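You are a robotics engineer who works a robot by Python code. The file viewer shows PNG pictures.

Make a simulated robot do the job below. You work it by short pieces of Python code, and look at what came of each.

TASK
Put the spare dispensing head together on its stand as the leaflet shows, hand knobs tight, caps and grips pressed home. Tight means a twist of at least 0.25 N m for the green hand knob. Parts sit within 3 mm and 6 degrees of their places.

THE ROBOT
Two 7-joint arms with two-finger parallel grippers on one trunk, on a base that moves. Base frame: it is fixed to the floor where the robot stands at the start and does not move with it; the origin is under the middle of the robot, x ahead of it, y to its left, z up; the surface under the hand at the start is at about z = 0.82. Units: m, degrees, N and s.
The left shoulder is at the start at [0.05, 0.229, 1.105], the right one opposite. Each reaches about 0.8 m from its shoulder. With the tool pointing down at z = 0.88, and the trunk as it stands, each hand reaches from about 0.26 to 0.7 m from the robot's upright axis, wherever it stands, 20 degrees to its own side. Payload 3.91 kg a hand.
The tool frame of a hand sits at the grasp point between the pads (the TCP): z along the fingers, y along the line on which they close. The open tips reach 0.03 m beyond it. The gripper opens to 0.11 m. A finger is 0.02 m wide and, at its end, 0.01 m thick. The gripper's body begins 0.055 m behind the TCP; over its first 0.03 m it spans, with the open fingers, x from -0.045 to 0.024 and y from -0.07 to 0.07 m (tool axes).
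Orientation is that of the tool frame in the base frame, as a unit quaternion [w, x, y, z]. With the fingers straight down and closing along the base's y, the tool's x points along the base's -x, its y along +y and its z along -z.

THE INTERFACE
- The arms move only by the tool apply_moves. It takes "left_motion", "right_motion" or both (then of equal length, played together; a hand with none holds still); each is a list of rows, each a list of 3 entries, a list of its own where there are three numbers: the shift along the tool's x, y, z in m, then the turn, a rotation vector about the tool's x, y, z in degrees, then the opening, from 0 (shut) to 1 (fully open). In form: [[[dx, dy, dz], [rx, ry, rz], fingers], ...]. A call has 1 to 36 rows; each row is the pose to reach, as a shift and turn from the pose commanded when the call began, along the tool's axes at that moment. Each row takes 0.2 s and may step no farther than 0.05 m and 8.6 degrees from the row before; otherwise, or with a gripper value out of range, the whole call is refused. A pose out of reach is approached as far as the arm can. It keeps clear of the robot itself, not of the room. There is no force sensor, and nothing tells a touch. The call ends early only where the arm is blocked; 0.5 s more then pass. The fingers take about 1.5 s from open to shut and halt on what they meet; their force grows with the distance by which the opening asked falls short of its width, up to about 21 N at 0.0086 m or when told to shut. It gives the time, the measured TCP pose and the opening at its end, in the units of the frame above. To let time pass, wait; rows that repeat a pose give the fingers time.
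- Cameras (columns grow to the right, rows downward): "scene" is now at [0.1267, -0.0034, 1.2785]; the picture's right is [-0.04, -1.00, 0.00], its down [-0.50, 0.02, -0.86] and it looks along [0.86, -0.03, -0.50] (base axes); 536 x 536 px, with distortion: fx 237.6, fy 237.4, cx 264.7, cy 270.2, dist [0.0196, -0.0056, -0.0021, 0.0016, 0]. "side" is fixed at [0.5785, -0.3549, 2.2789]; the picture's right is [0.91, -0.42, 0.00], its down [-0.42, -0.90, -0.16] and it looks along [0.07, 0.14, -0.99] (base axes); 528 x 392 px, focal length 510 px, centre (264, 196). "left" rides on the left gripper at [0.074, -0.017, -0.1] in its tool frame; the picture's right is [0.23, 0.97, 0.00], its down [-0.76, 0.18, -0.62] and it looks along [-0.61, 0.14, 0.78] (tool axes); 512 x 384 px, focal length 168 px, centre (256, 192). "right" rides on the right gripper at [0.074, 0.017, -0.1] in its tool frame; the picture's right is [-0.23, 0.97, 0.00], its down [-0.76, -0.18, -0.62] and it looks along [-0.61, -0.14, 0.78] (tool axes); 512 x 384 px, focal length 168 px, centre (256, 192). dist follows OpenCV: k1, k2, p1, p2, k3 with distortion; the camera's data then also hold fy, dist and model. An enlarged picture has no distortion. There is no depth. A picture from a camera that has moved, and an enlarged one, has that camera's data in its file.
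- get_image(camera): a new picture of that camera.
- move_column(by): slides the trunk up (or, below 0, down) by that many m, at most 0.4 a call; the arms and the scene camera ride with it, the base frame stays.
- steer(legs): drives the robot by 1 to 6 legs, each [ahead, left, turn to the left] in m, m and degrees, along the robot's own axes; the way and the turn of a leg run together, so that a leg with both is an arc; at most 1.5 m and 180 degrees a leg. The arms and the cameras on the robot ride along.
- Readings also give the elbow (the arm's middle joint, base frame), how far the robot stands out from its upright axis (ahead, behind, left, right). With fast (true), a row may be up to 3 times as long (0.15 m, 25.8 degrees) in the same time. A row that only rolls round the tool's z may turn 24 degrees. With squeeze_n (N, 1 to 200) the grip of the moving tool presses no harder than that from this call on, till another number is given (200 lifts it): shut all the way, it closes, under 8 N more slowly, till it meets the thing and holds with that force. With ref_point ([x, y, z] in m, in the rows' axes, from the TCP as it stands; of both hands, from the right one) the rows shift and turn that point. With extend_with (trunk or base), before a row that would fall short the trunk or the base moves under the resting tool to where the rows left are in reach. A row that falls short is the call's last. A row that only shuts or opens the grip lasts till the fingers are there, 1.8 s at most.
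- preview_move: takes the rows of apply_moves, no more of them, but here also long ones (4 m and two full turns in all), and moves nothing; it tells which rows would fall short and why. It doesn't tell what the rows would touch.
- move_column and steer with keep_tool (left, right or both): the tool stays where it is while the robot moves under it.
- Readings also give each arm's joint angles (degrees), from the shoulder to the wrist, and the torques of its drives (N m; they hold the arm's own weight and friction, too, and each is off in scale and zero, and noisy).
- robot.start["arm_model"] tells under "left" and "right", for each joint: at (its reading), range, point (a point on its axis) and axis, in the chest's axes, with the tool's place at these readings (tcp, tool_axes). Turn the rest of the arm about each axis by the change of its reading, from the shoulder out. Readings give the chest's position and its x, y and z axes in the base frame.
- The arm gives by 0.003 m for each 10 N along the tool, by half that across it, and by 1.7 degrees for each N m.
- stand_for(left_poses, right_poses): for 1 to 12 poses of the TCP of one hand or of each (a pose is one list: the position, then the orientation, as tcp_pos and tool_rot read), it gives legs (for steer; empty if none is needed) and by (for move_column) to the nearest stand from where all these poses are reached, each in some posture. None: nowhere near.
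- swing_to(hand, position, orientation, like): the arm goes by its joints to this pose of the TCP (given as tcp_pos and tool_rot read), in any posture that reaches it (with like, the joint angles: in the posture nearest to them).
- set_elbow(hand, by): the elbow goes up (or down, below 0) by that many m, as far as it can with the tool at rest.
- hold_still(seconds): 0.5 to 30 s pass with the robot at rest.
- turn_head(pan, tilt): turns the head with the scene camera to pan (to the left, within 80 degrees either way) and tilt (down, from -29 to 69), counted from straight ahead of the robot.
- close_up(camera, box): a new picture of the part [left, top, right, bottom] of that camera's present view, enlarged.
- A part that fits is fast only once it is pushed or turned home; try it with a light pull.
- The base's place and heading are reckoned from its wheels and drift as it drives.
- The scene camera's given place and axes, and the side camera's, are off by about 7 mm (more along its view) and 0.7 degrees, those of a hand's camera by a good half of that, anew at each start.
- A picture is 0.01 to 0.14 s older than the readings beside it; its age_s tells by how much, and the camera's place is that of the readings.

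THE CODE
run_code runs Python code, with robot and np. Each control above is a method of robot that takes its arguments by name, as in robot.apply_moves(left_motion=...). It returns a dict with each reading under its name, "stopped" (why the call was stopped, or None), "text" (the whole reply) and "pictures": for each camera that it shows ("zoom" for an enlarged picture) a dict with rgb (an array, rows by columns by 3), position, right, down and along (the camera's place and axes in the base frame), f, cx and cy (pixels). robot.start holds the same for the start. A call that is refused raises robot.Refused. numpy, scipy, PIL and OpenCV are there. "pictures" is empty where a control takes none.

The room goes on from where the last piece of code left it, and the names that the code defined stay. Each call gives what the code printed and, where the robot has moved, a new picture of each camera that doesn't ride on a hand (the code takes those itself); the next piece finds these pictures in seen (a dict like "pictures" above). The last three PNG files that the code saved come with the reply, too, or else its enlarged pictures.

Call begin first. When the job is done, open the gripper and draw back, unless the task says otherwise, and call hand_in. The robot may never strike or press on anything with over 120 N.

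Request:
begin()

```text
The code runs in /workdir/runs/start0.
t: 0.0
left_tcp_pos: [0.4875, 0.1207, 1.1339]
left_tool_rot: [0.001, 0.0, 1.0, 0.0]
left_gripper_width: 0.1097
left_joint angles: [112.6, 25.4, -83.6, 77.8, -72.6, 109.5, -123.5]
left_joint torques: [11.42, -0.94, 6.03, -0.28, 0.16, 0.08, -0.03]
left_elbow: [0.3168, 0.3462, 1.2185]
right_tcp_pos: [0.4407, -0.1907, 1.0914]
right_tool_rot: [-0.001, 0.001, 1.0, -0.001]
right_gripper_width: 0.11
right_joint angles: [99.1, 40.6, -69.3, 97.7, -78.5, 115.2, -118.9]
right_joint torques: [8.42, -0.5, 7.26, -1.69, 0.2, 0.12, 0.07]
right_elbow: [0.2946, -0.4165, 1.1526]
trunk travel left (down, up): [-0.325, 0.178]
robot x, y, heading: [-0.003, 0.0001, -0.0]
stands out: [0.533, 0.295, 0.41, 0.487]
chest position: [0.0001, 0.0008, 1.1053]
chest axes: [[1.0, 0.0, 0.0], [0.0, 1.0, 0.0], [0.0, 0.0, 1.0]]
head pan, tilt: [-2.0, 30.2]
at 0 s; pictures: scene, side
```

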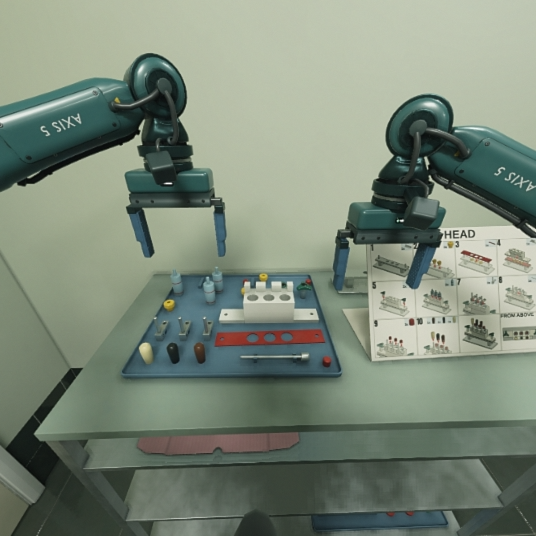

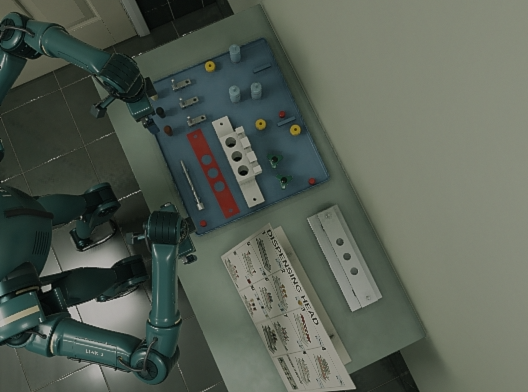

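```python
from PIL import Image
import json
print(robot.start.keys())
print(robot.start['arm_model'])
def sv(p,name):
    Image.fromarray(np.asarray(p['rgb']).astype('uint8')).save(name)
r=robot.close_up(camera='scene',box=[110,250,350,400]); sv(r['pictures']['zoom'],'a.png'); print(r['text'])
r=robot.close_up(camera='side',box=[140,30,340,240]); sv(r['pictures']['zoom'],'b.png')
r=robot.close_up(camera='side',box=[210,190,410,390]); sv(r['pictures']['zoom'],'c.png')
print({k:v for k,v in r['pictures']['zoom'].items() if k!='rgb'})
```

```text
dict_keys(['stopped', 'text', 't', 'left_tcp_pos', 'left_tool_rot', 'left_gripper_width', 'left_joint angles', 'left_joint torques', 'left_elbow', 'right_tcp_pos', 'right_tool_rot', 'right_gripper_width', 'right_joint angles', 'right_joint torques', 'right_elbow', 'trunk travel left (down, up)', 'robot x, y, heading', 'stands out', 'chest position', 'chest axes', 'head pan, tilt', 'pictures', 'arm_model'])
{'left': {'at': [112.61, 25.42, -83.59, 77.76, -72.63, 109.5, -123.45], 'range': [[-66.0, 170.0], [-23.0, 147.0], [-147.0, 147.0], [2.0, 144.0], [-164.0, 164.0], [-115.0, 115.0], [-172.0, 172.0]], 'point': [[0.05, 0.1646, 0.0], [0.05, 0.229, 0.0], [0.1275, 0.2689, 0.0323], [0.3155, 0.3441, 0.113], [0.3802, 0.2808, 0.1507], [0.4862, 0.1204, 0.219], [0.4863, 0.1204, 0.164]], 'axis': [[0.0, -1.0, 0.0], [-0.3844, 0.0, 0.9232], [-0.8338, -0.4292, -0.3472], [0.4263, -0.1009, -0.899], [-0.5196, 0.7862, -0.3346], [0.834, 0.5518, 0.0014], [-0.0016, -0.0001, 1.0]], 'slides': [False, False, False, False, False, False, False], 'tcp': [0.4865, 0.1204, 0.029], 'tool_axes': [[-1.0, -0.0006, -0.0016], [-0.0006, 1.0, 0.0001], [0.0016, 0.0001, -1.0]]}, 'right': {'at': [99.11, 40.55, -69.35, 97.71, -78.52, 115.16, -118.93], 'range': [[-66.0, 170.0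], [-23.0, 147.0], [-147.0, 147.0], [2.0, 144.0], [-164.0, 164.0], [-115.0, 115.0], [-172.0, 172.0]], 'point': [[0.05, -0.1646, 0.0], [0.05, -0.229, 0.0], [0.1198, -0.2895, 0.0112], [0.2935, -0.4163, 0.0462], [0.352, -0.3513, 0.0905], [0.4416, -0.1898, 0.1771], [0.4415, -0.1898, 0.1221]], 'axis': [[0.0, -1.0, 0.0], [0.1584, 0.0, -0.9874], [0.7502, -0.6502, 0.1203], [-0.3746, -0.268, 0.8876], [0.4393, 0.7918, 0.4244], [-0.8748, 0.4846, 0.0014], [-0.0016, -0.0001, -1.0]], 'slides': [False, False, False, False, False, False, False], 'tcp': [0.4413, -0.1898, -0.0129], 'tool_axes': [[-1.0, 0.0009, 0.0016], [0.0009, 1.0, -0.0001], [-0.0016, -0.0001, -1.0]]}}
2.24 times; it has an f, cx and cy of its own
{'position': array([ 0.5785, -0.3549,  2.2789]), 'right': array([ 0.9068, -0.4215,  0.    ]), 'down': array([-0.4162, -0.8955, -0.1573]), 'along': array([ 0.0663,  0.1427, -0.9875]), 'f': 1000.2, 'cx': 173.8, 'cy': 11.8, 'age_s': 0.047}
at 0 s; pictures: a.png, b.png, c.png
```

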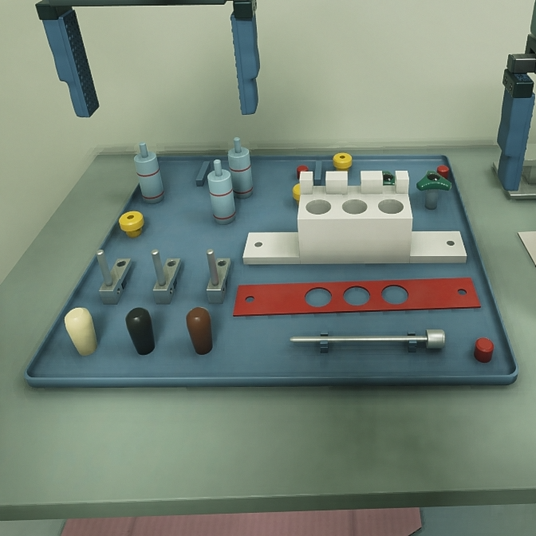

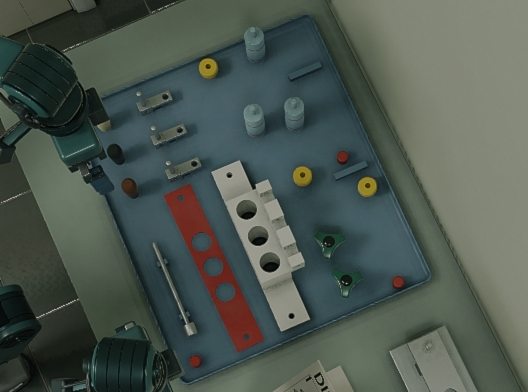

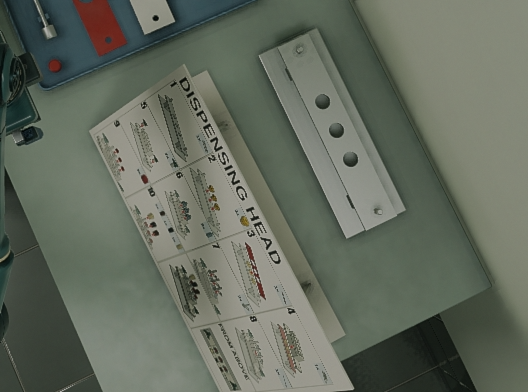

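```python
from scipy.spatial.transform import Rotation as Rot, Slerp
import cv2, time
def q2R(q): return Rot.from_quat([q[1],q[2],q[3],q[0]]).as_matrix()
def R2q(R):
    q=Rot.from_matrix(R).as_quat(); return [float(q[3]),float(q[0]),float(q[1]),float(q[2])]
S={'last':robot.start}
def upd(r):
    if 'left_tcp_pos' in r: S['last']=r
    return r
def pose(h):
    r=S['last']; return np.array(r[h+'_tcp_pos'],float), q2R(r[h+'_tool_rot'])
GR={'left':1.0,'right':1.0}
RD=np.array([[-1,0,0],[0,1,0],[0,0,-1.]])
def Rz(a): return Rot.from_euler('z',a,degrees=True).as_matrix()
def Ry(a): return Rot.from_euler('y',a,degrees=True).as_matrix()
def Rx(a): return Rot.from_euler('x',a,degrees=True).as_matrix()
def plan(p0,R0,wps,g,step=0.04,astep=7.5):
    rows=[];pc,Rc=p0,R0
    for (p,R) in wps:
        p=np.array(p,float)
        rv=Rot.from_matrix(Rc.T@R).as_rotvec()
        n=int(max(1,np.ceil(np.linalg.norm(p-pc)/step),np.ceil(np.degrees(np.linalg.norm(rv))/astep)))
        for i in range(1,n+1):
            pi=pc+(p-pc)*i/n; Ri=Rc@Rot.from_rotvec(rv*i/n).as_matrix()
            rows.append([(R0.T@(pi-p0)).tolist(),np.degrees(Rot.from_matrix(R0.T@Ri).as_rotvec()).tolist(),g])
        pc,Rc=p,R
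    return rows
def mv(h,p,R=None,g=None,step=0.04,astep=7.5,**kw):
    p0,R0=pose(h)
    if R is None: R=R0
    if g is not None: GR[h]=g
    rows=plan(p0,R0,[(p,R)],GR[h],step,astep)
    r=upd(robot.apply_moves(**{h+'_motion':rows},**kw))
    p1,R1=pose(h)
    print(h,'at',p1.round(4),'err',((p1-np.array(p))*1000).round(1),'ang',round(np.degrees(Rot.from_matrix(R.T@R1).magnitude()),2),'w',r[h+'_gripper_width'],'stop',r['stopped'])
    return r
r=mv('right',[0.36,-0.36,1.3])
r=upd(robot.turn_head(pan=-30,tilt=30))
print(r['text'])
```

```text
right at [ 0.3652 -0.3502  1.2907] err [ 5.2  9.8 -9.3] ang 0.16 w 0.11 stop None
t: 3.4
left_tcp_pos: [0.4875, 0.1208, 1.1339]
left_tool_rot: [0.001, 0.0, 1.0, 0.0]
left_gripper_width: 0.1097
left_joint angles: [112.6, 25.5, -83.6, 77.8, -72.6, 109.4, -123.4]
left_joint torques: [11.24, -0.9, 6.2, -0.11, 0.16, 0.07, -0.07]
left_elbow: [0.3168, 0.3462, 1.2185]
right_tcp_pos: [0.3652, -0.3497, 1.2905]
right_tool_rot: [-0.001, 0.001, 1.0, -0.001]
right_gripper_width: 0.11
right_joint angles: [169.2, 41.3, -141.2, 76.2, -43.6, 115.4, -160.6]
right_joint torques: [4.69, -4.67, 4.55, -5.25, 0.17, 0.14, 0.06]
right_elbow: [0.1117, -0.4246, 1.3416]
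trunk travel left (down, up): [-0.325, 0.178]
robot x, y, heading: [-0.003, 0.0001, -0.0]
stands out: [0.533, 0.295, 0.41, 0.496]
chest position: [0.0001, 0.0008, 1.1058]
chest axes: [[1.0, 0.0, 0.0], [0.0, 1.0, 0.0], [0.0, 0.0, 1.0]]
head pan, tilt: [-29.9, 30.1]
at 3 s; pictures: scene, side
```

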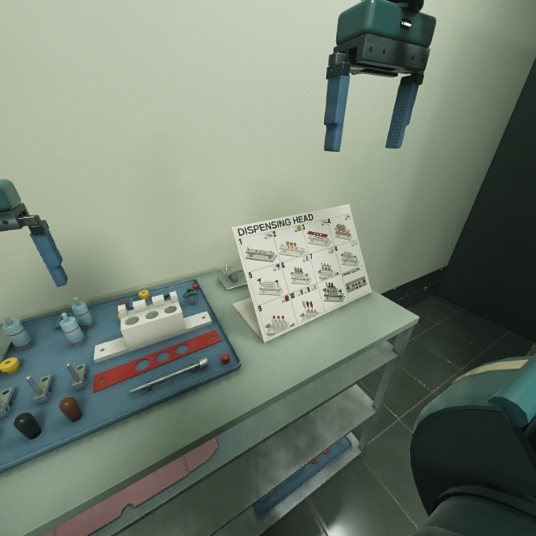

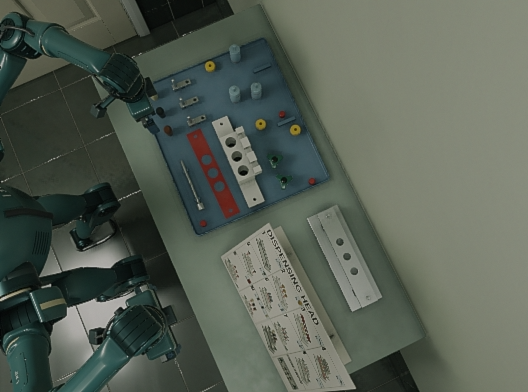

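```python
def cu(cam,box,name=None,scale=None):
    r=robot.close_up(camera=cam,box=[int(b) for b in box]); p=r['pictures']['zoom']
    if name:
        im=Image.fromarray(np.asarray(p['rgb']).astype('uint8'))
        if scale: im=im.resize((int(im.width*scale),int(im.height*scale)),Image.LANCZOS)
        im.save(name)
    return p
p=cu('scene',[225,195,380,350],'a.png',2)
p=cu('scene',[230,215,320,305],'b.png',2)
p=cu('scene',[290,200,380,290],'c.png',2)
```

```text
at 3 s; pictures: a.png, b.png, c.png
```

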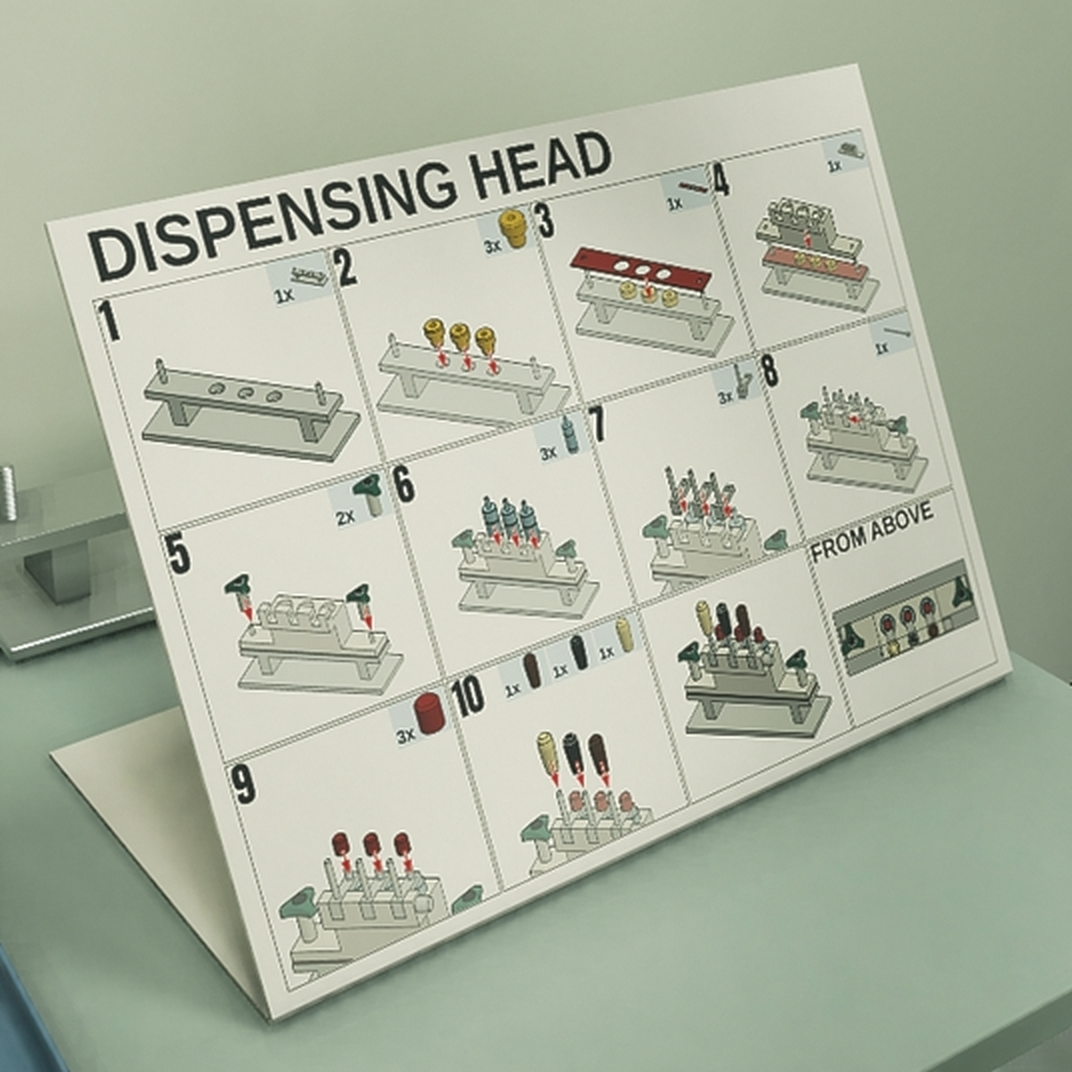

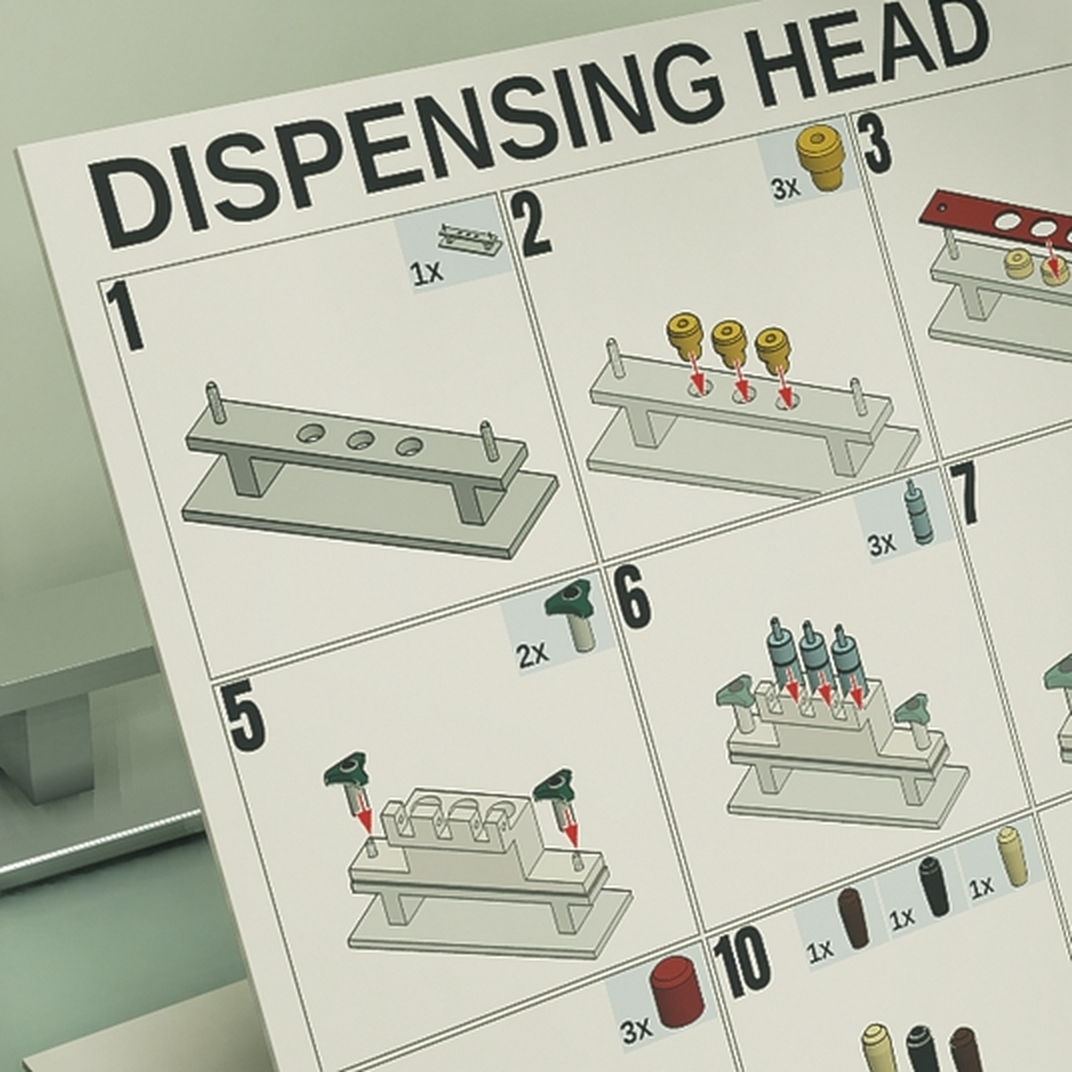

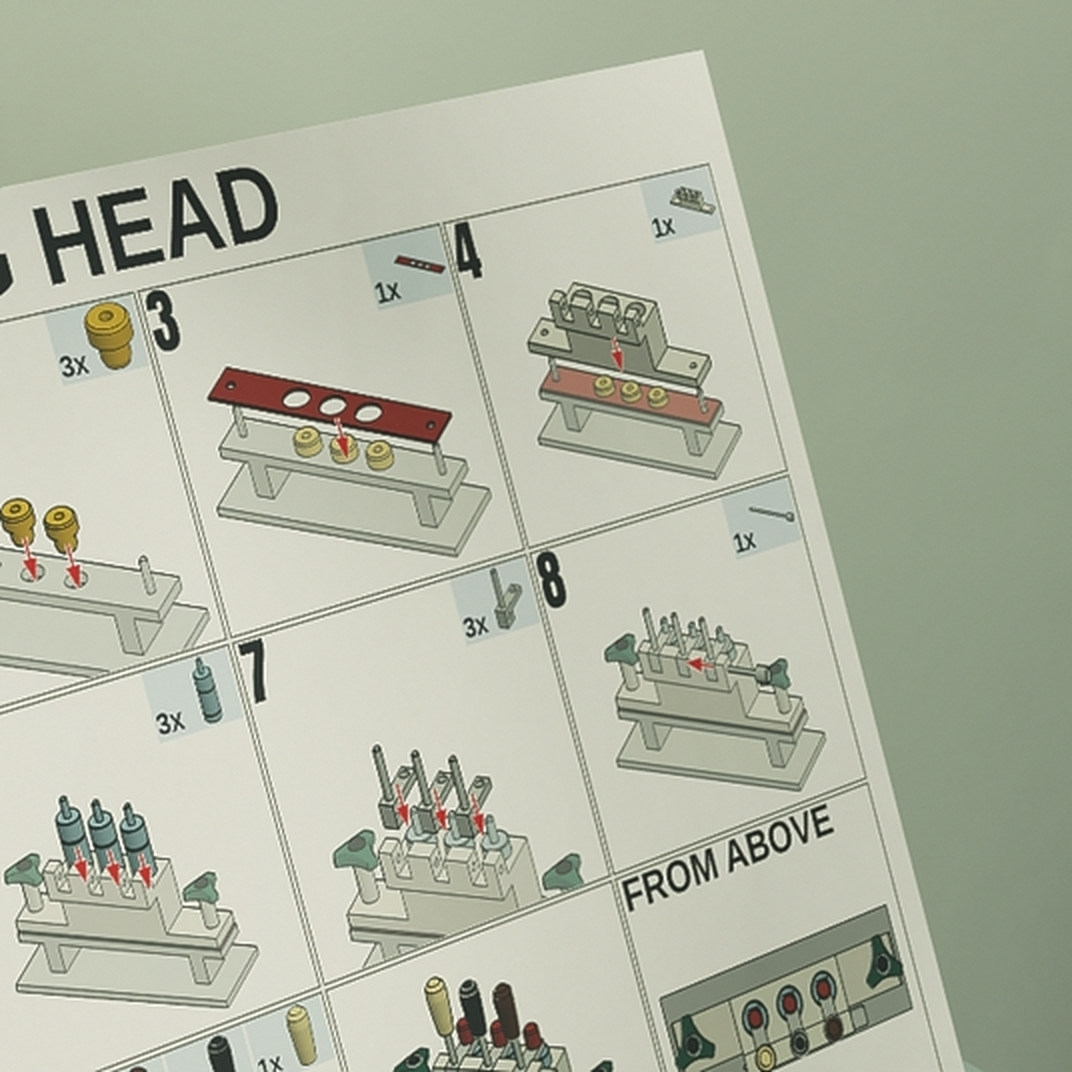

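```python
p=cu('scene',[255,275,330,350],'a.png',2)
p=cu('scene',[315,260,375,320],'b.png',2)
p=cu('scene',[305,235,365,295],'c.png',2)
```

```text
at 3 s; pictures: a.png, b.png, c.png
```

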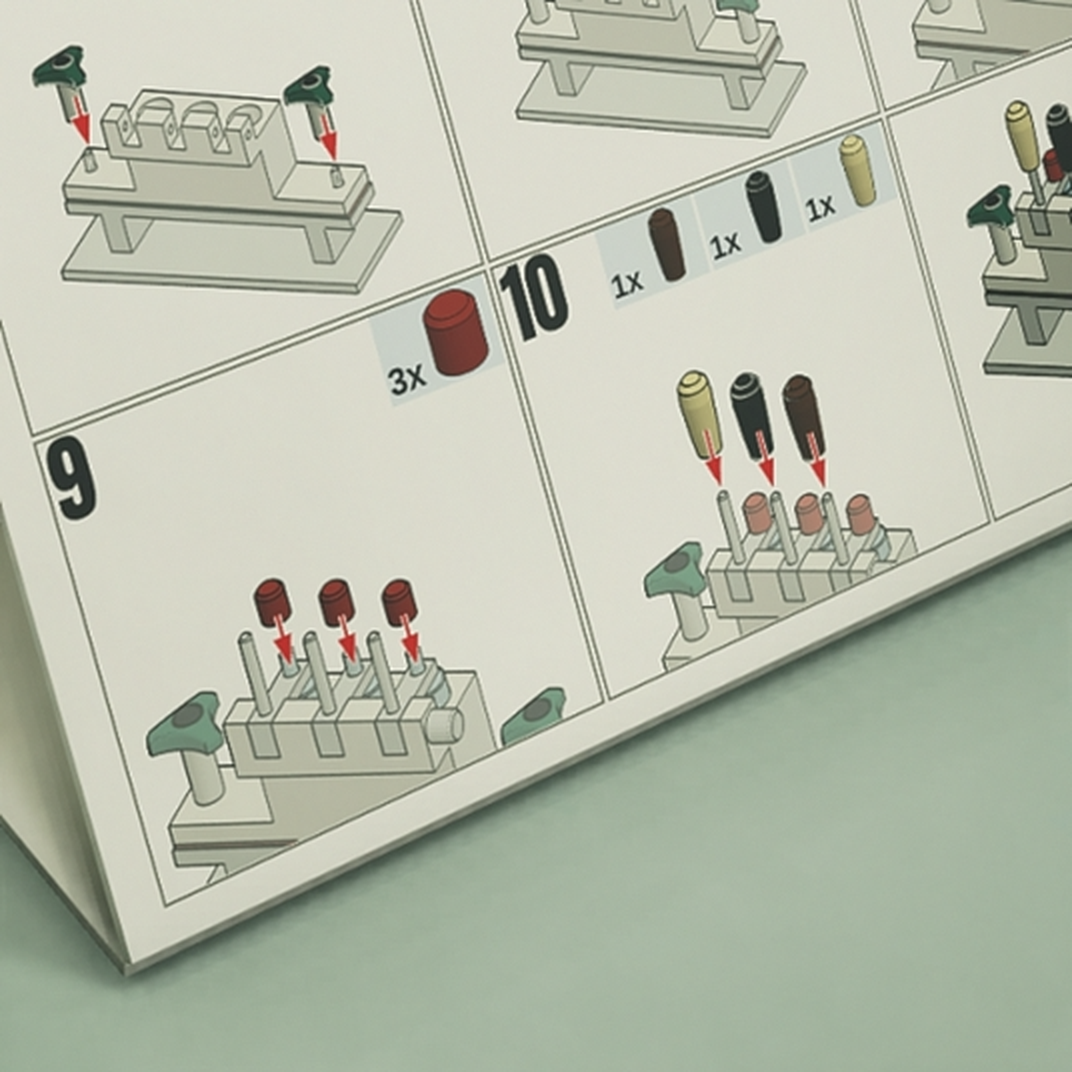

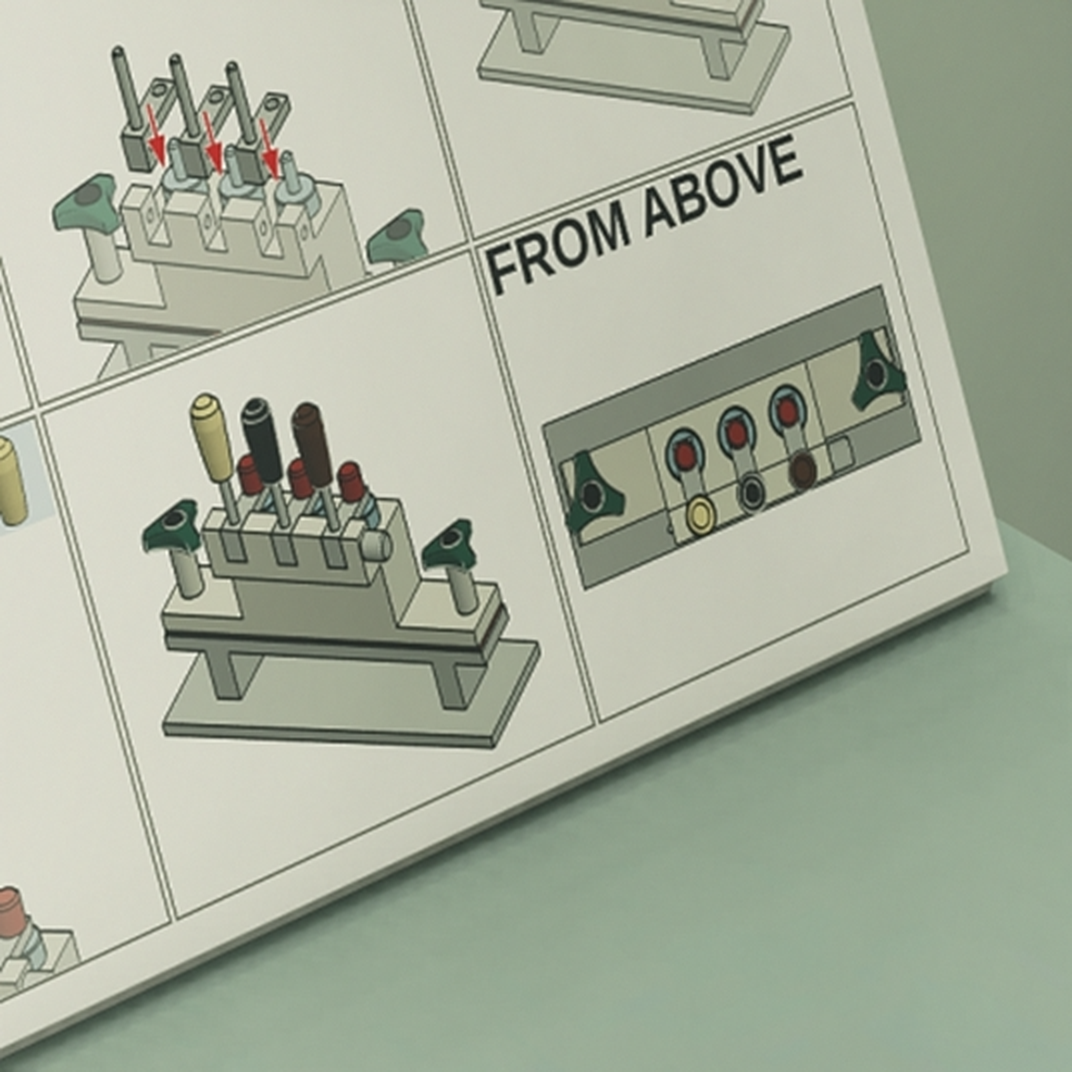

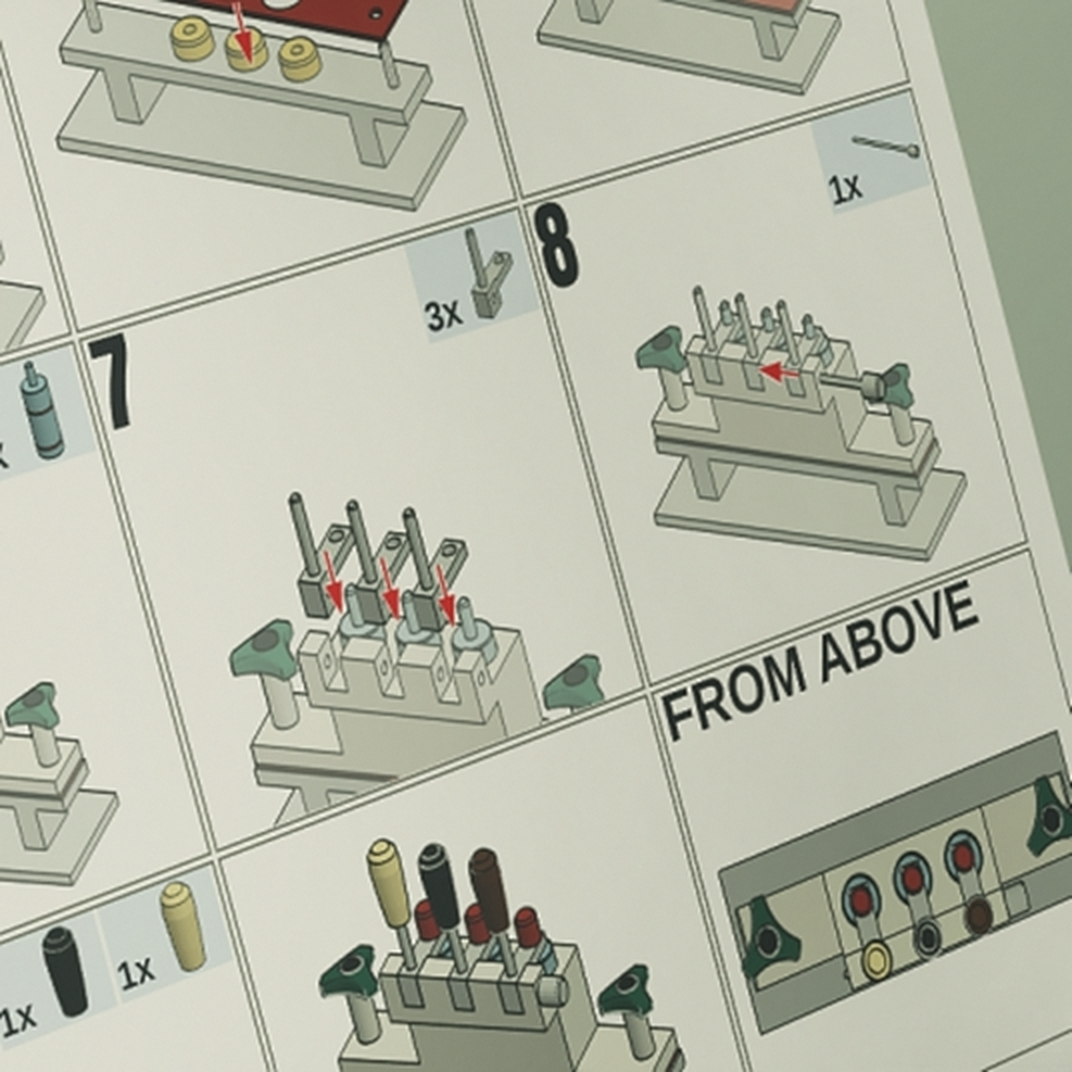

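```python
def ray(p,u,v):
    if 'dist' in p and p.get('dist') is not None:
        K=np.array([[p['f'],0,p['cx']],[0,p.get('fy',p['f']),p['cy']],[0,0,1.]])
        xy=cv2.undistortPoints(np.array([[[u,v]]],float),K,np.array(p['dist'],float))[0,0]
    else: xy=[(u-p['cx'])/p['f'],(v-p['cy'])/p['f']]
    d=np.array(p['right'])*xy[0]+np.array(p['down'])*xy[1]+np.array(p['along'])
    return np.array(p['position'],float),d/np.linalg.norm(d)
def onz(p,u,v,z):
    o,d=ray(p,u,v); return o+d*(z-o[2])/d[2]
def tri(rays):
    A=np.zeros((3,3));b=np.zeros(3)
    for o,d in rays:
        M=np.eye(3)-np.outer(d,d);A+=M;b+=M@o
    x=np.linalg.solve(A,b)
    return x,[round(float(np.linalg.norm(np.cross(x-o,d)))*1000,2) for o,d in rays]
def proj(p,X):
    d=np.array(X,float)-np.array(p['position'])
    z=d@np.array(p['along'])
    return np.stack([p['cx']+p['f']*(d@np.array(p['right']))/z,p['cy']+p['f']*(d@np.array(p['down']))/z],-1)
sd=seen['side']; sc=seen['scene']
print({k:v for k,v in sc.items() if k!='rgb'})
for n,(u,v,z) in dict(tableFR=(260,4,.82),tableBR=(426,338,.82),edge=(187,262,.82),edge2=(240,375,.82),edge3=(105,95,.82),standc=(345,257,.87),leafBL=(222,257,.82),trayFR=(197,235,.83),trayBR=(330,183,.83),trayBL=(266,38,.83),tr=(355,368,.82)).items():
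    print(n,onz(sd,u,v,z).round(3))
print(tri([ray(sd,268,223),ray(sc,232,227)]))
print(tri([ray(sd,222,257),ray(sc,264,342)]))
print(tri([ray(sd,355,388),ray(sc,349,204)]))
p=cu('side',[295,195,395,320],'a.png',2)
p=cu('side',[0,150,260,392],'b.png',2)
```

```text
{'position': array([ 0.1138, -0.0486,  1.2792]), 'right': array([-0.4991, -0.8665,  0.    ]), 'down': array([-0.4342,  0.2501, -0.8654]), 'along': array([ 0.7499, -0.4319, -0.5011]), 'f': 237.6, 'cx': 264.7, 'cy': 270.2, 'fy': 237.4, 'dist': array([ 0.0196, -0.0056, -0.0021,  0.0016,  0.    ]), 'model': 'radial', 'age_s': 0.045}
tableFR [0.918 0.404 0.82 ]
tableBR [ 0.916 -0.695  0.82 ]
edge [ 0.398 -0.224  0.82 ]
edge2 [ 0.407 -0.567  0.82 ]
edge3 [0.374 0.333 0.82 ]
standc [ 0.803 -0.399  0.87 ]
leafBL [ 0.494 -0.253  0.82 ]
trayFR [ 0.456 -0.167  0.83 ]
trayBR [ 0.865 -0.191  0.83 ]
trayBL [0.885 0.291 0.83 ]
tr [ 0.701 -0.683  0.82 ]
(array([ 0.6375817 , -0.25037916,  1.08022314]), [6.79, 6.79])
(array([ 0.49133053, -0.25751836,  0.81844734]), [5.51, 5.51])
(array([ 0.65603427, -0.66894787,  1.07584719]), [6.28, 6.28])
at 3 s; pictures: a.png, b.png
```

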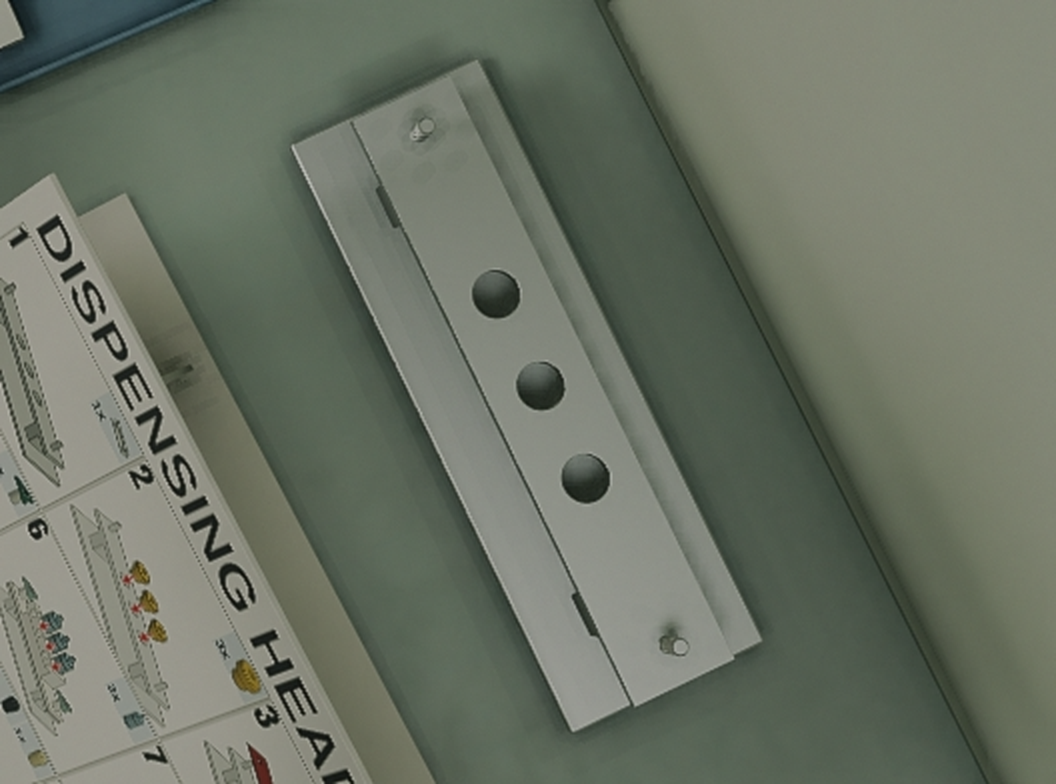

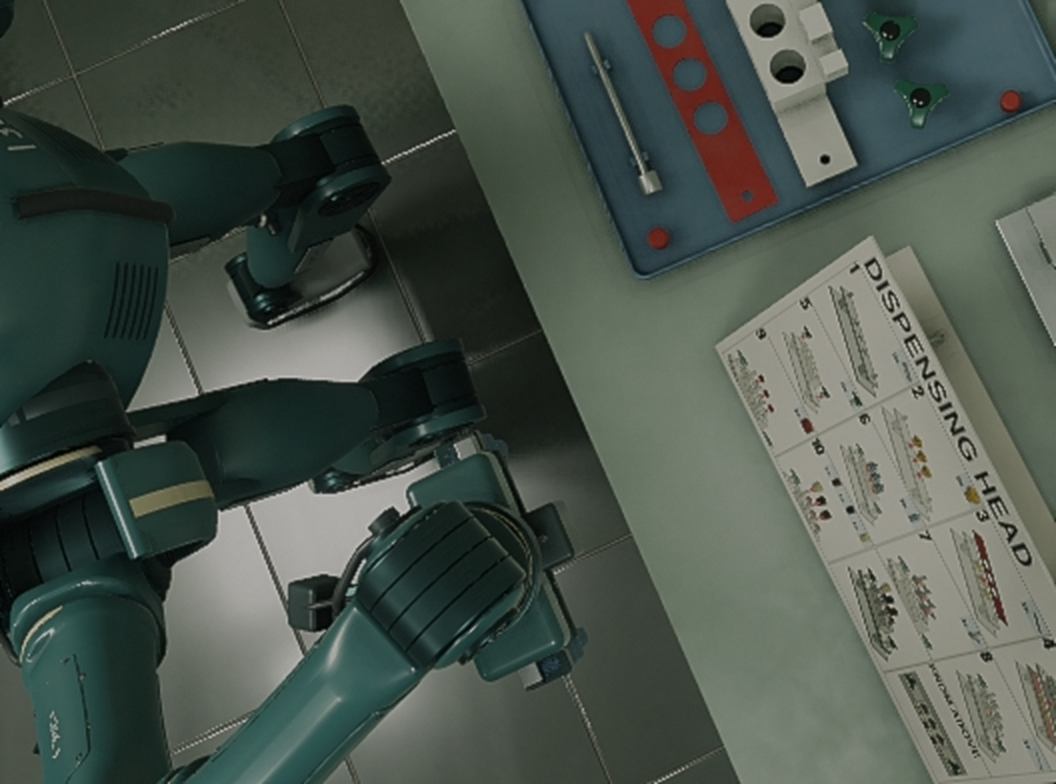

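```python
r=upd(robot.move_column(by=0.175)); 
r=upd(robot.turn_head(pan=0,tilt=69)); print(r['text'])
p=cu('side',[0,130,260,392],'b.png',2)
qd=[0,0,1,0]
for P in ([[0.80,-0.28,0.89]+qd,[0.80,-0.52,0.89]+qd],):
    print(robot.stand_for(right_poses=P)['text'])
    print(robot.stand_for(left_poses=P)['text'])
```

```text
t: 7.5
left_tcp_pos: [0.4866, 0.1206, 1.3085]
left_tool_rot: [0.001, 0.0, 1.0, 0.0]
left_gripper_width: 0.1097
left_joint angles: [112.6, 25.4, -83.5, 77.8, -72.6, 109.5, -123.4]
left_joint torques: [11.26, -1.02, 6.1, -0.22, 0.12, 0.07, -0.05]
left_elbow: [0.3135, 0.3453, 1.3938]
right_tcp_pos: [0.3655, -0.3496, 1.4657]
right_tool_rot: [-0.001, 0.001, 1.0, -0.001]
right_gripper_width: 0.11
right_joint angles: [169.5, 41.0, -141.9, 76.0, -43.2, 115.3, -161.0]
right_joint torques: [4.77, -4.92, 4.34, -5.39, 0.18, 0.13, 0.07]
right_elbow: [0.1109, -0.4219, 1.5181]
trunk travel left (down, up): [-0.5, 0.003]
robot x, y, heading: [-0.003, 0.0001, -0.0]
stands out: [0.533, 0.295, 0.41, 0.494]
chest position: [0.0001, 0.0001, 1.2787]
chest axes: [[1.0, 0.0, 0.0], [0.0, 1.0, 0.0], [0.0, 0.0, 1.0]]
head pan, tilt: [-0.1, 68.7]
legs: None
by: None
legs: [[0.6, -1.05, 0.0]]
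by: -0.2
at 8 s; pictures: scene, side, b.png
```

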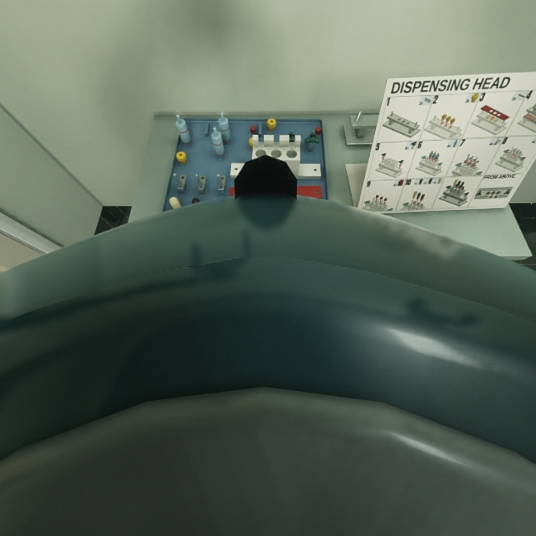

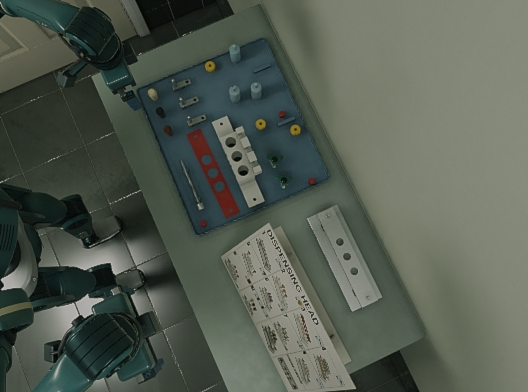

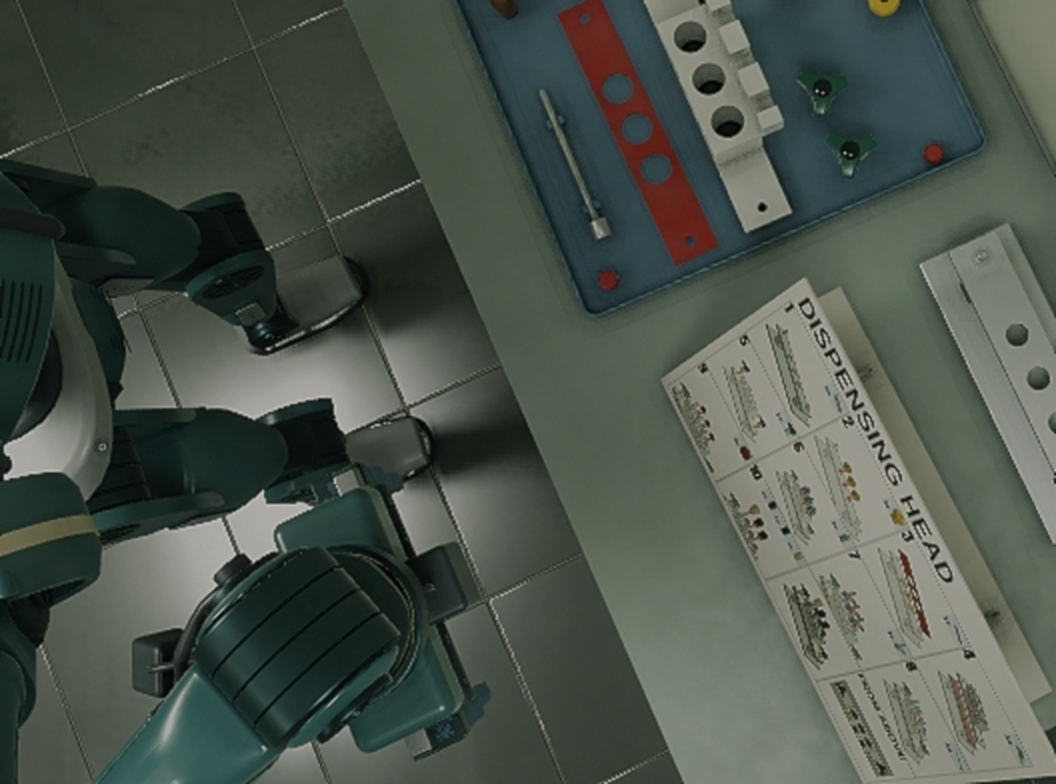

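```python
print('toe',onz(p,367/2,285/2,0.02),onz(p,435/2,440/2,0.02))
for z in (0.35,0.45,0.55): print('knee',z,onz(p,262/2,235/2,z),onz(p,340/2,425/2,z))
for x in (0.6,0.7,0.75,0.8):
  for z in (0.89,0.97):
    P=[[x,-0.40,z]+qd]
    print(x,z,'R',robot.stand_for(right_poses=P)['text'].replace('\n',' '),'| L',robot.stand_for(left_poses=P)['text'].replace('\n',' '))
for x in (0.6,0.7,0.75,0.8,0.85):
    P=[[x,0.0,0.84]+qd]
    print(x,'R',robot.stand_for(right_poses=P)['text'].replace('\n',' '),'| L',robot.stand_for(left_poses=P)['text'].replace('\n',' '))
r=upd(robot.turn_head(pan=-60,tilt=30))
```

```text
toe [0.10525904 0.11679145 0.02      ] [ 0.10856006 -0.13532212  0.02      ]
knee 0.35 [0.07749006 0.16341937 0.35      ] [ 0.07675936 -0.10029538  0.35      ]
knee 0.45 [0.10346393 0.13654813 0.45      ] [ 0.10277111 -0.11349485  0.45      ]
knee 0.55 [0.1294378  0.10967689 0.55      ] [ 0.12878286 -0.12669432  0.55      ]
0.6 0.89 R legs: [[0.0, -0.075, 0.0], [0.0, 0.0, 30.0]] by: -0.1 | L legs: [[0.0, -0.225, 0.0], [0.0, 0.0, -60.0]] by: 0.0
0.6 0.97 R legs: [[0.0, -0.075, 0.0], [0.0, 0.0, 30.0]] by: 0.0 | L legs: [[0.0, -0.375, 0.0], [0.0, 0.0, -30.0]] by: -0.1
0.7 0.89 R legs: [[0.0, -0.225, 0.0], [0.0, 0.0, 60.0]] by: -0.2 | L legs: [[0.0, -0.375, 0.0], [0.0, 0.0, -60.0]] by: -0.2
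0.7 0.97 R legs: [[0.0, -0.225, 0.0], [0.0, 0.0, 60.0]] by: -0.1 | L legs: [[0.0, -0.375, 0.0], [0.0, 0.0, -60.0]] by: -0.1
0.75 0.89 R legs: [[0.0, -0.3, 0.0], [0.0, 0.0, 60.0]] by: -0.2 | L legs: [[0.6, -1.05, 0.0]] by: 0.0
0.75 0.97 R legs: [[0.0, -0.3, 0.0], [0.0, 0.0, 60.0]] by: -0.1 | L legs: [[0.525, -1.05, 0.0]] by: 0.0
0.8 0.89 R legs: None by: None | L legs: [[0.6, -1.05, 0.0]] by: 0.0
0.8 0.97 R legs: [[0.0, -0.3, 0.0], [0.0, 0.0, 60.0]] by: -0.1 | L legs: [[0.525, -1.05, 0.0]] by: 0.0
0.6 R legs: [[0.0, 0.0, 30.0]] by: -0.2 | L legs: [[0.0, 0.0, -30.0]] by: -0.2
0.7 R legs: [[0.0, 0.0, 60.0]] by: -0.2 | L legs: [[0.0, 0.0, -60.0]] by: -0.2
0.75 R legs: [[0.0, 0.0, 60.0]] by: -0.2 | L legs: [[0.0, 0.0, -60.0]] by: -0.2
0.8 R legs: [[0.0, 0.075, 0.0], [0.0, 0.0, 60.0]] by: -0.2 | L legs: [[0.0, -0.075, 0.0], [0.0, 0.0, -60.0]] by: -0.2
0.85 R legs: None by: None | L legs: None by: None
at 9 s; pictures: scene, side
```

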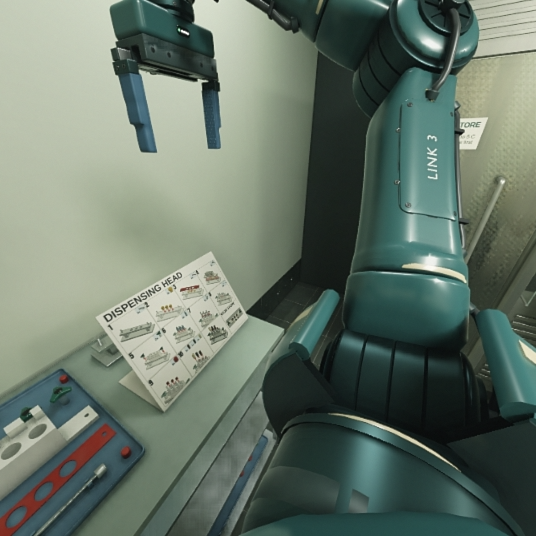

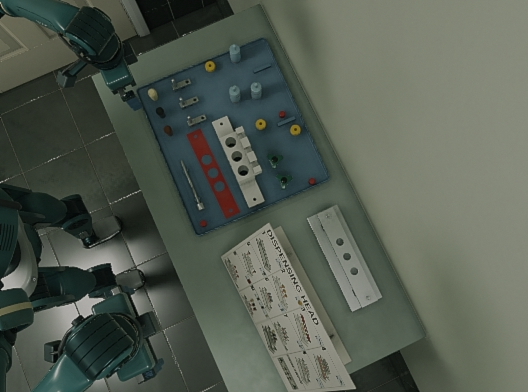

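```python
r=upd(robot.turn_head(pan=0,tilt=40))
r=mv('right',[0.36,-0.30,1.22],RD)
r=mv('left',[0.36,0.28,1.22],RD)
print(r['text'])
def img(cam,name=None,scale=None):
    r=robot.get_image(camera=cam); p=r['pictures'][cam]
    if name:
        im=Image.fromarray(np.asarray(p['rgb']).astype('uint8'))
        if scale: im=im.resize((int(im.width*scale),int(im.height*scale)),Image.LANCZOS)
        im.save(name)
    return p
pl=img('left','a.png',2); pr=img('right','b.png',2)
print({k:v for k,v in pl.items() if k!='rgb'})
print(robot.get_image(camera='left').keys())
```

```text
right at [ 0.3613 -0.2969  1.2198] err [ 1.3  3.1 -0.2] ang 0.28 w 0.11 stop None
left at [0.3607 0.2806 1.2233] err [0.7 0.6 3.3] ang 0.26 w 0.1097 stop None
t: 14.5
left_tcp_pos: [0.3607, 0.2806, 1.2233]
left_tool_rot: [0.002, 0.0, 1.0, -0.001]
left_gripper_width: 0.1097
left_joint angles: [114.7, 67.2, -91.6, 119.8, -71.0, 103.2, -125.2]
left_joint torques: [6.87, -3.53, 5.67, -0.68, 0.23, 0.18, 0.0]
left_elbow: [0.1766, 0.5069, 1.3365]
right_tcp_pos: [0.3614, -0.2971, 1.2203]
right_tool_rot: [-0.001, 0.001, 1.0, -0.001]
right_gripper_width: 0.11
right_joint angles: [141.1, 66.2, -123.1, 118.8, -66.4, 94.1, -132.3]
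right_joint torques: [5.45, -4.66, 6.44, -3.48, 0.1, 0.07, 0.09]
right_elbow: [0.1457, -0.5068, 1.3802]
left joints allow a turn about the tool's z of: [40.0, -300.0]
trunk travel left (down, up): [-0.5, 0.003]
robot x, y, heading: [-0.003, 0.0001, -0.0]
stands out: [0.41, 0.295, 0.569, 0.576]
chest position: [-0.0007, 0.0009, 1.2793]
chest axes: [[1.0, -0.0001, 0.0], [0.0001, 1.0, -0.0001], [0.0, 0.0001, 1.0]]
head pan, tilt: [0.0, 40.1]
{'position': array([0.2869, 0.2638, 1.323 ]), 'right': array([-0.226 ,  0.9742, -0.0019]), 'down': array([0.7594, 0.1774, 0.6259]), 'along': array([ 0.6101,  0.14  , -0.7799]), 'f': 168.3, 'cx': 256.0, 'cy': 192.0, 'age_s': 0.033}
dict_keys(['stopped', 'text', 'taken', 'pictures'])
at 14 s; pictures: scene, side, a.png, b.png
```

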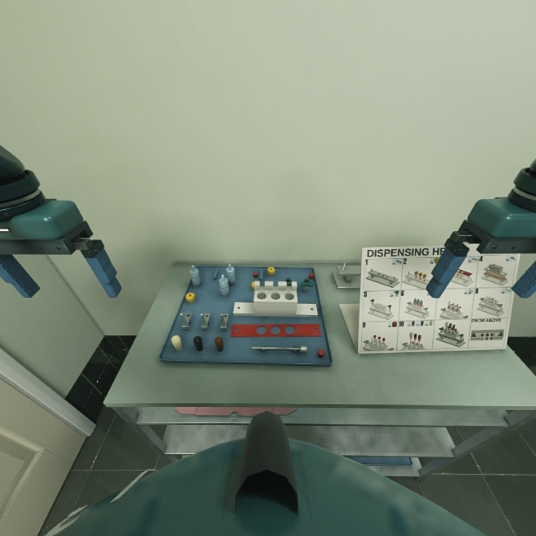

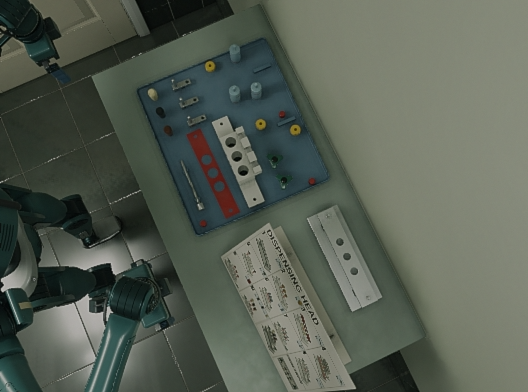

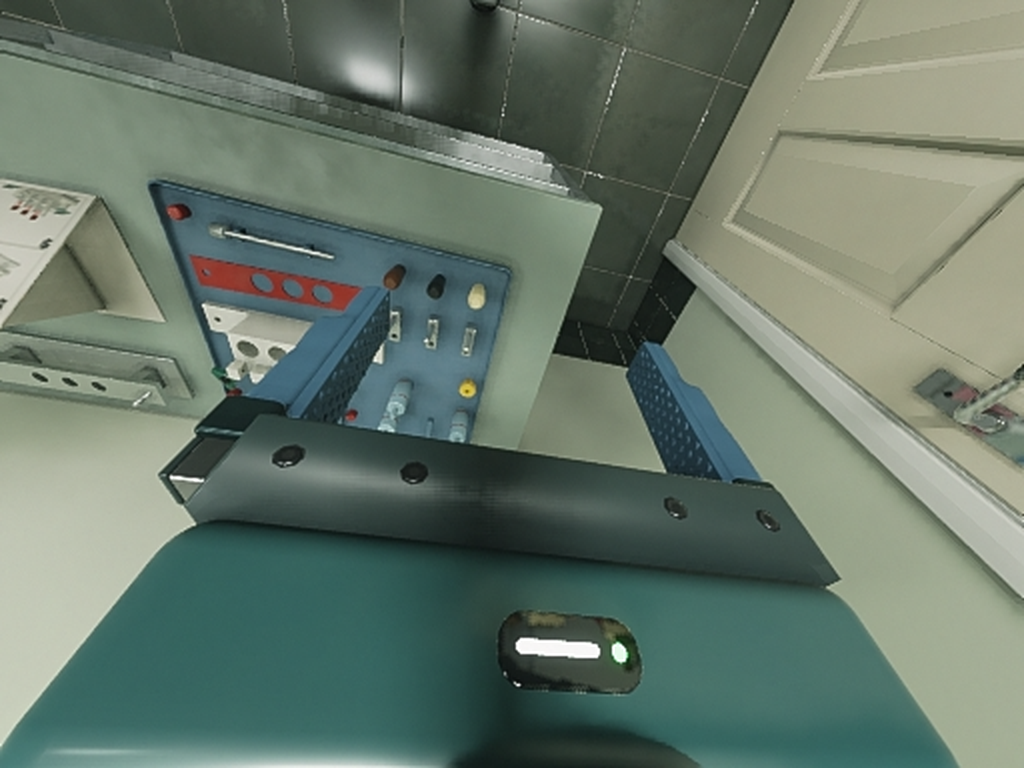

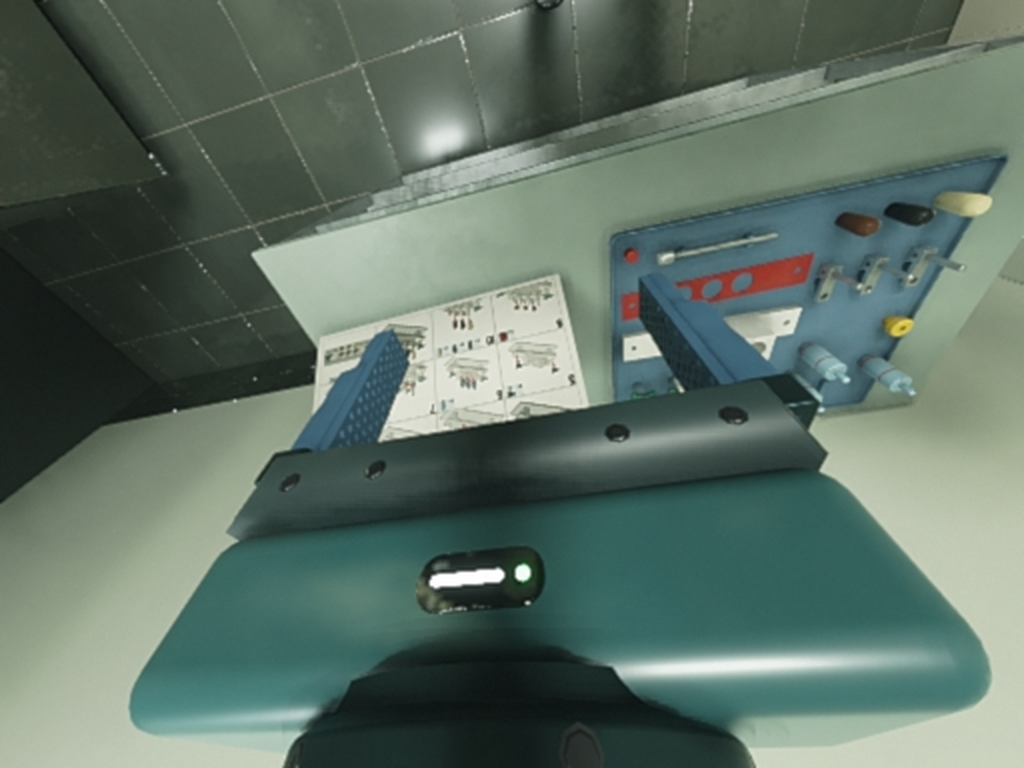

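```python
def prev(h,wps,g=None):
    p0,R0=pose(h)
    rows=plan(p0,R0,wps,GR[h] if g is None else g,0.15,30)
    return robot.preview_move(**{h+'_motion':rows})
r=prev('right',[([0.25,-0.5,1.05],RD),([0.05,-0.52,0.95],RD)]); print(r['text'])
r=prev('left',[([0.25,0.48,1.05],RD),([0.05,0.5,0.95],RD)]); print(r['text']); print(r.keys())
# wall positions from left hand camera (floor z=0)
for u,v in [(665,245),(800,365),(1024,570),(790,0),(700,195)]: print(onz(pl,u/2,v/2,0.0).round(3))
for u,v in [(165,178),(0,210),(30,0),(155,385),(0,260),(310,375)]: print('r',onz(pr,u/2,v/2,0.0).round(3))
print('table corners',onz(pl,601/2,206/2,0.82).round(3),onz(pl,0,58/2,0.82).round(3),onz(pr,252/2,253/2,0.82).round(3),onz(pr,1024/2,52/2,0.82).round(3))
```

```text
right hand would fall short: row 3, 4 (row 3: joint 7 at its end (1 is at the shoulder); short by 0.093 m and 0.0 degrees; another posture of the arm reaches the last pose; with extend_with the robot looks for a place from which the rows are in reach)
left hand would fall short: row 4 (row 4: joint 7 at its end (1 is at the shoulder); short by 0.111 m and 0.0 degrees; another posture of the arm reaches the last pose; with extend_with the robot looks for a place from which the rows are in reach)
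dict_keys(['stopped', 'text', 'left hand would fall short', 'pictures'])
[0.534 0.912 0.   ]
[0.892 1.824 0.   ]
[2.364 5.472 0.   ]
[-0.105  0.92   0.   ]
[0.354 0.947 0.   ]
r [ 0.176 -1.459  0.   ]
r [ 0.122 -2.115  0.   ]
r [-0.238 -1.461  0.   ]
r [ 0.904 -2.273  0.   ]
r [ 0.255 -2.317  0.   ]
r [ 1.027 -1.476  0.   ]
table corners [0.354 0.401 0.82 ] [ 0.366 -0.287  0.82 ] [ 0.351 -0.684  0.82 ] [0.36  0.263 0.82 ]
at 14 s; pictures: scene, side
```

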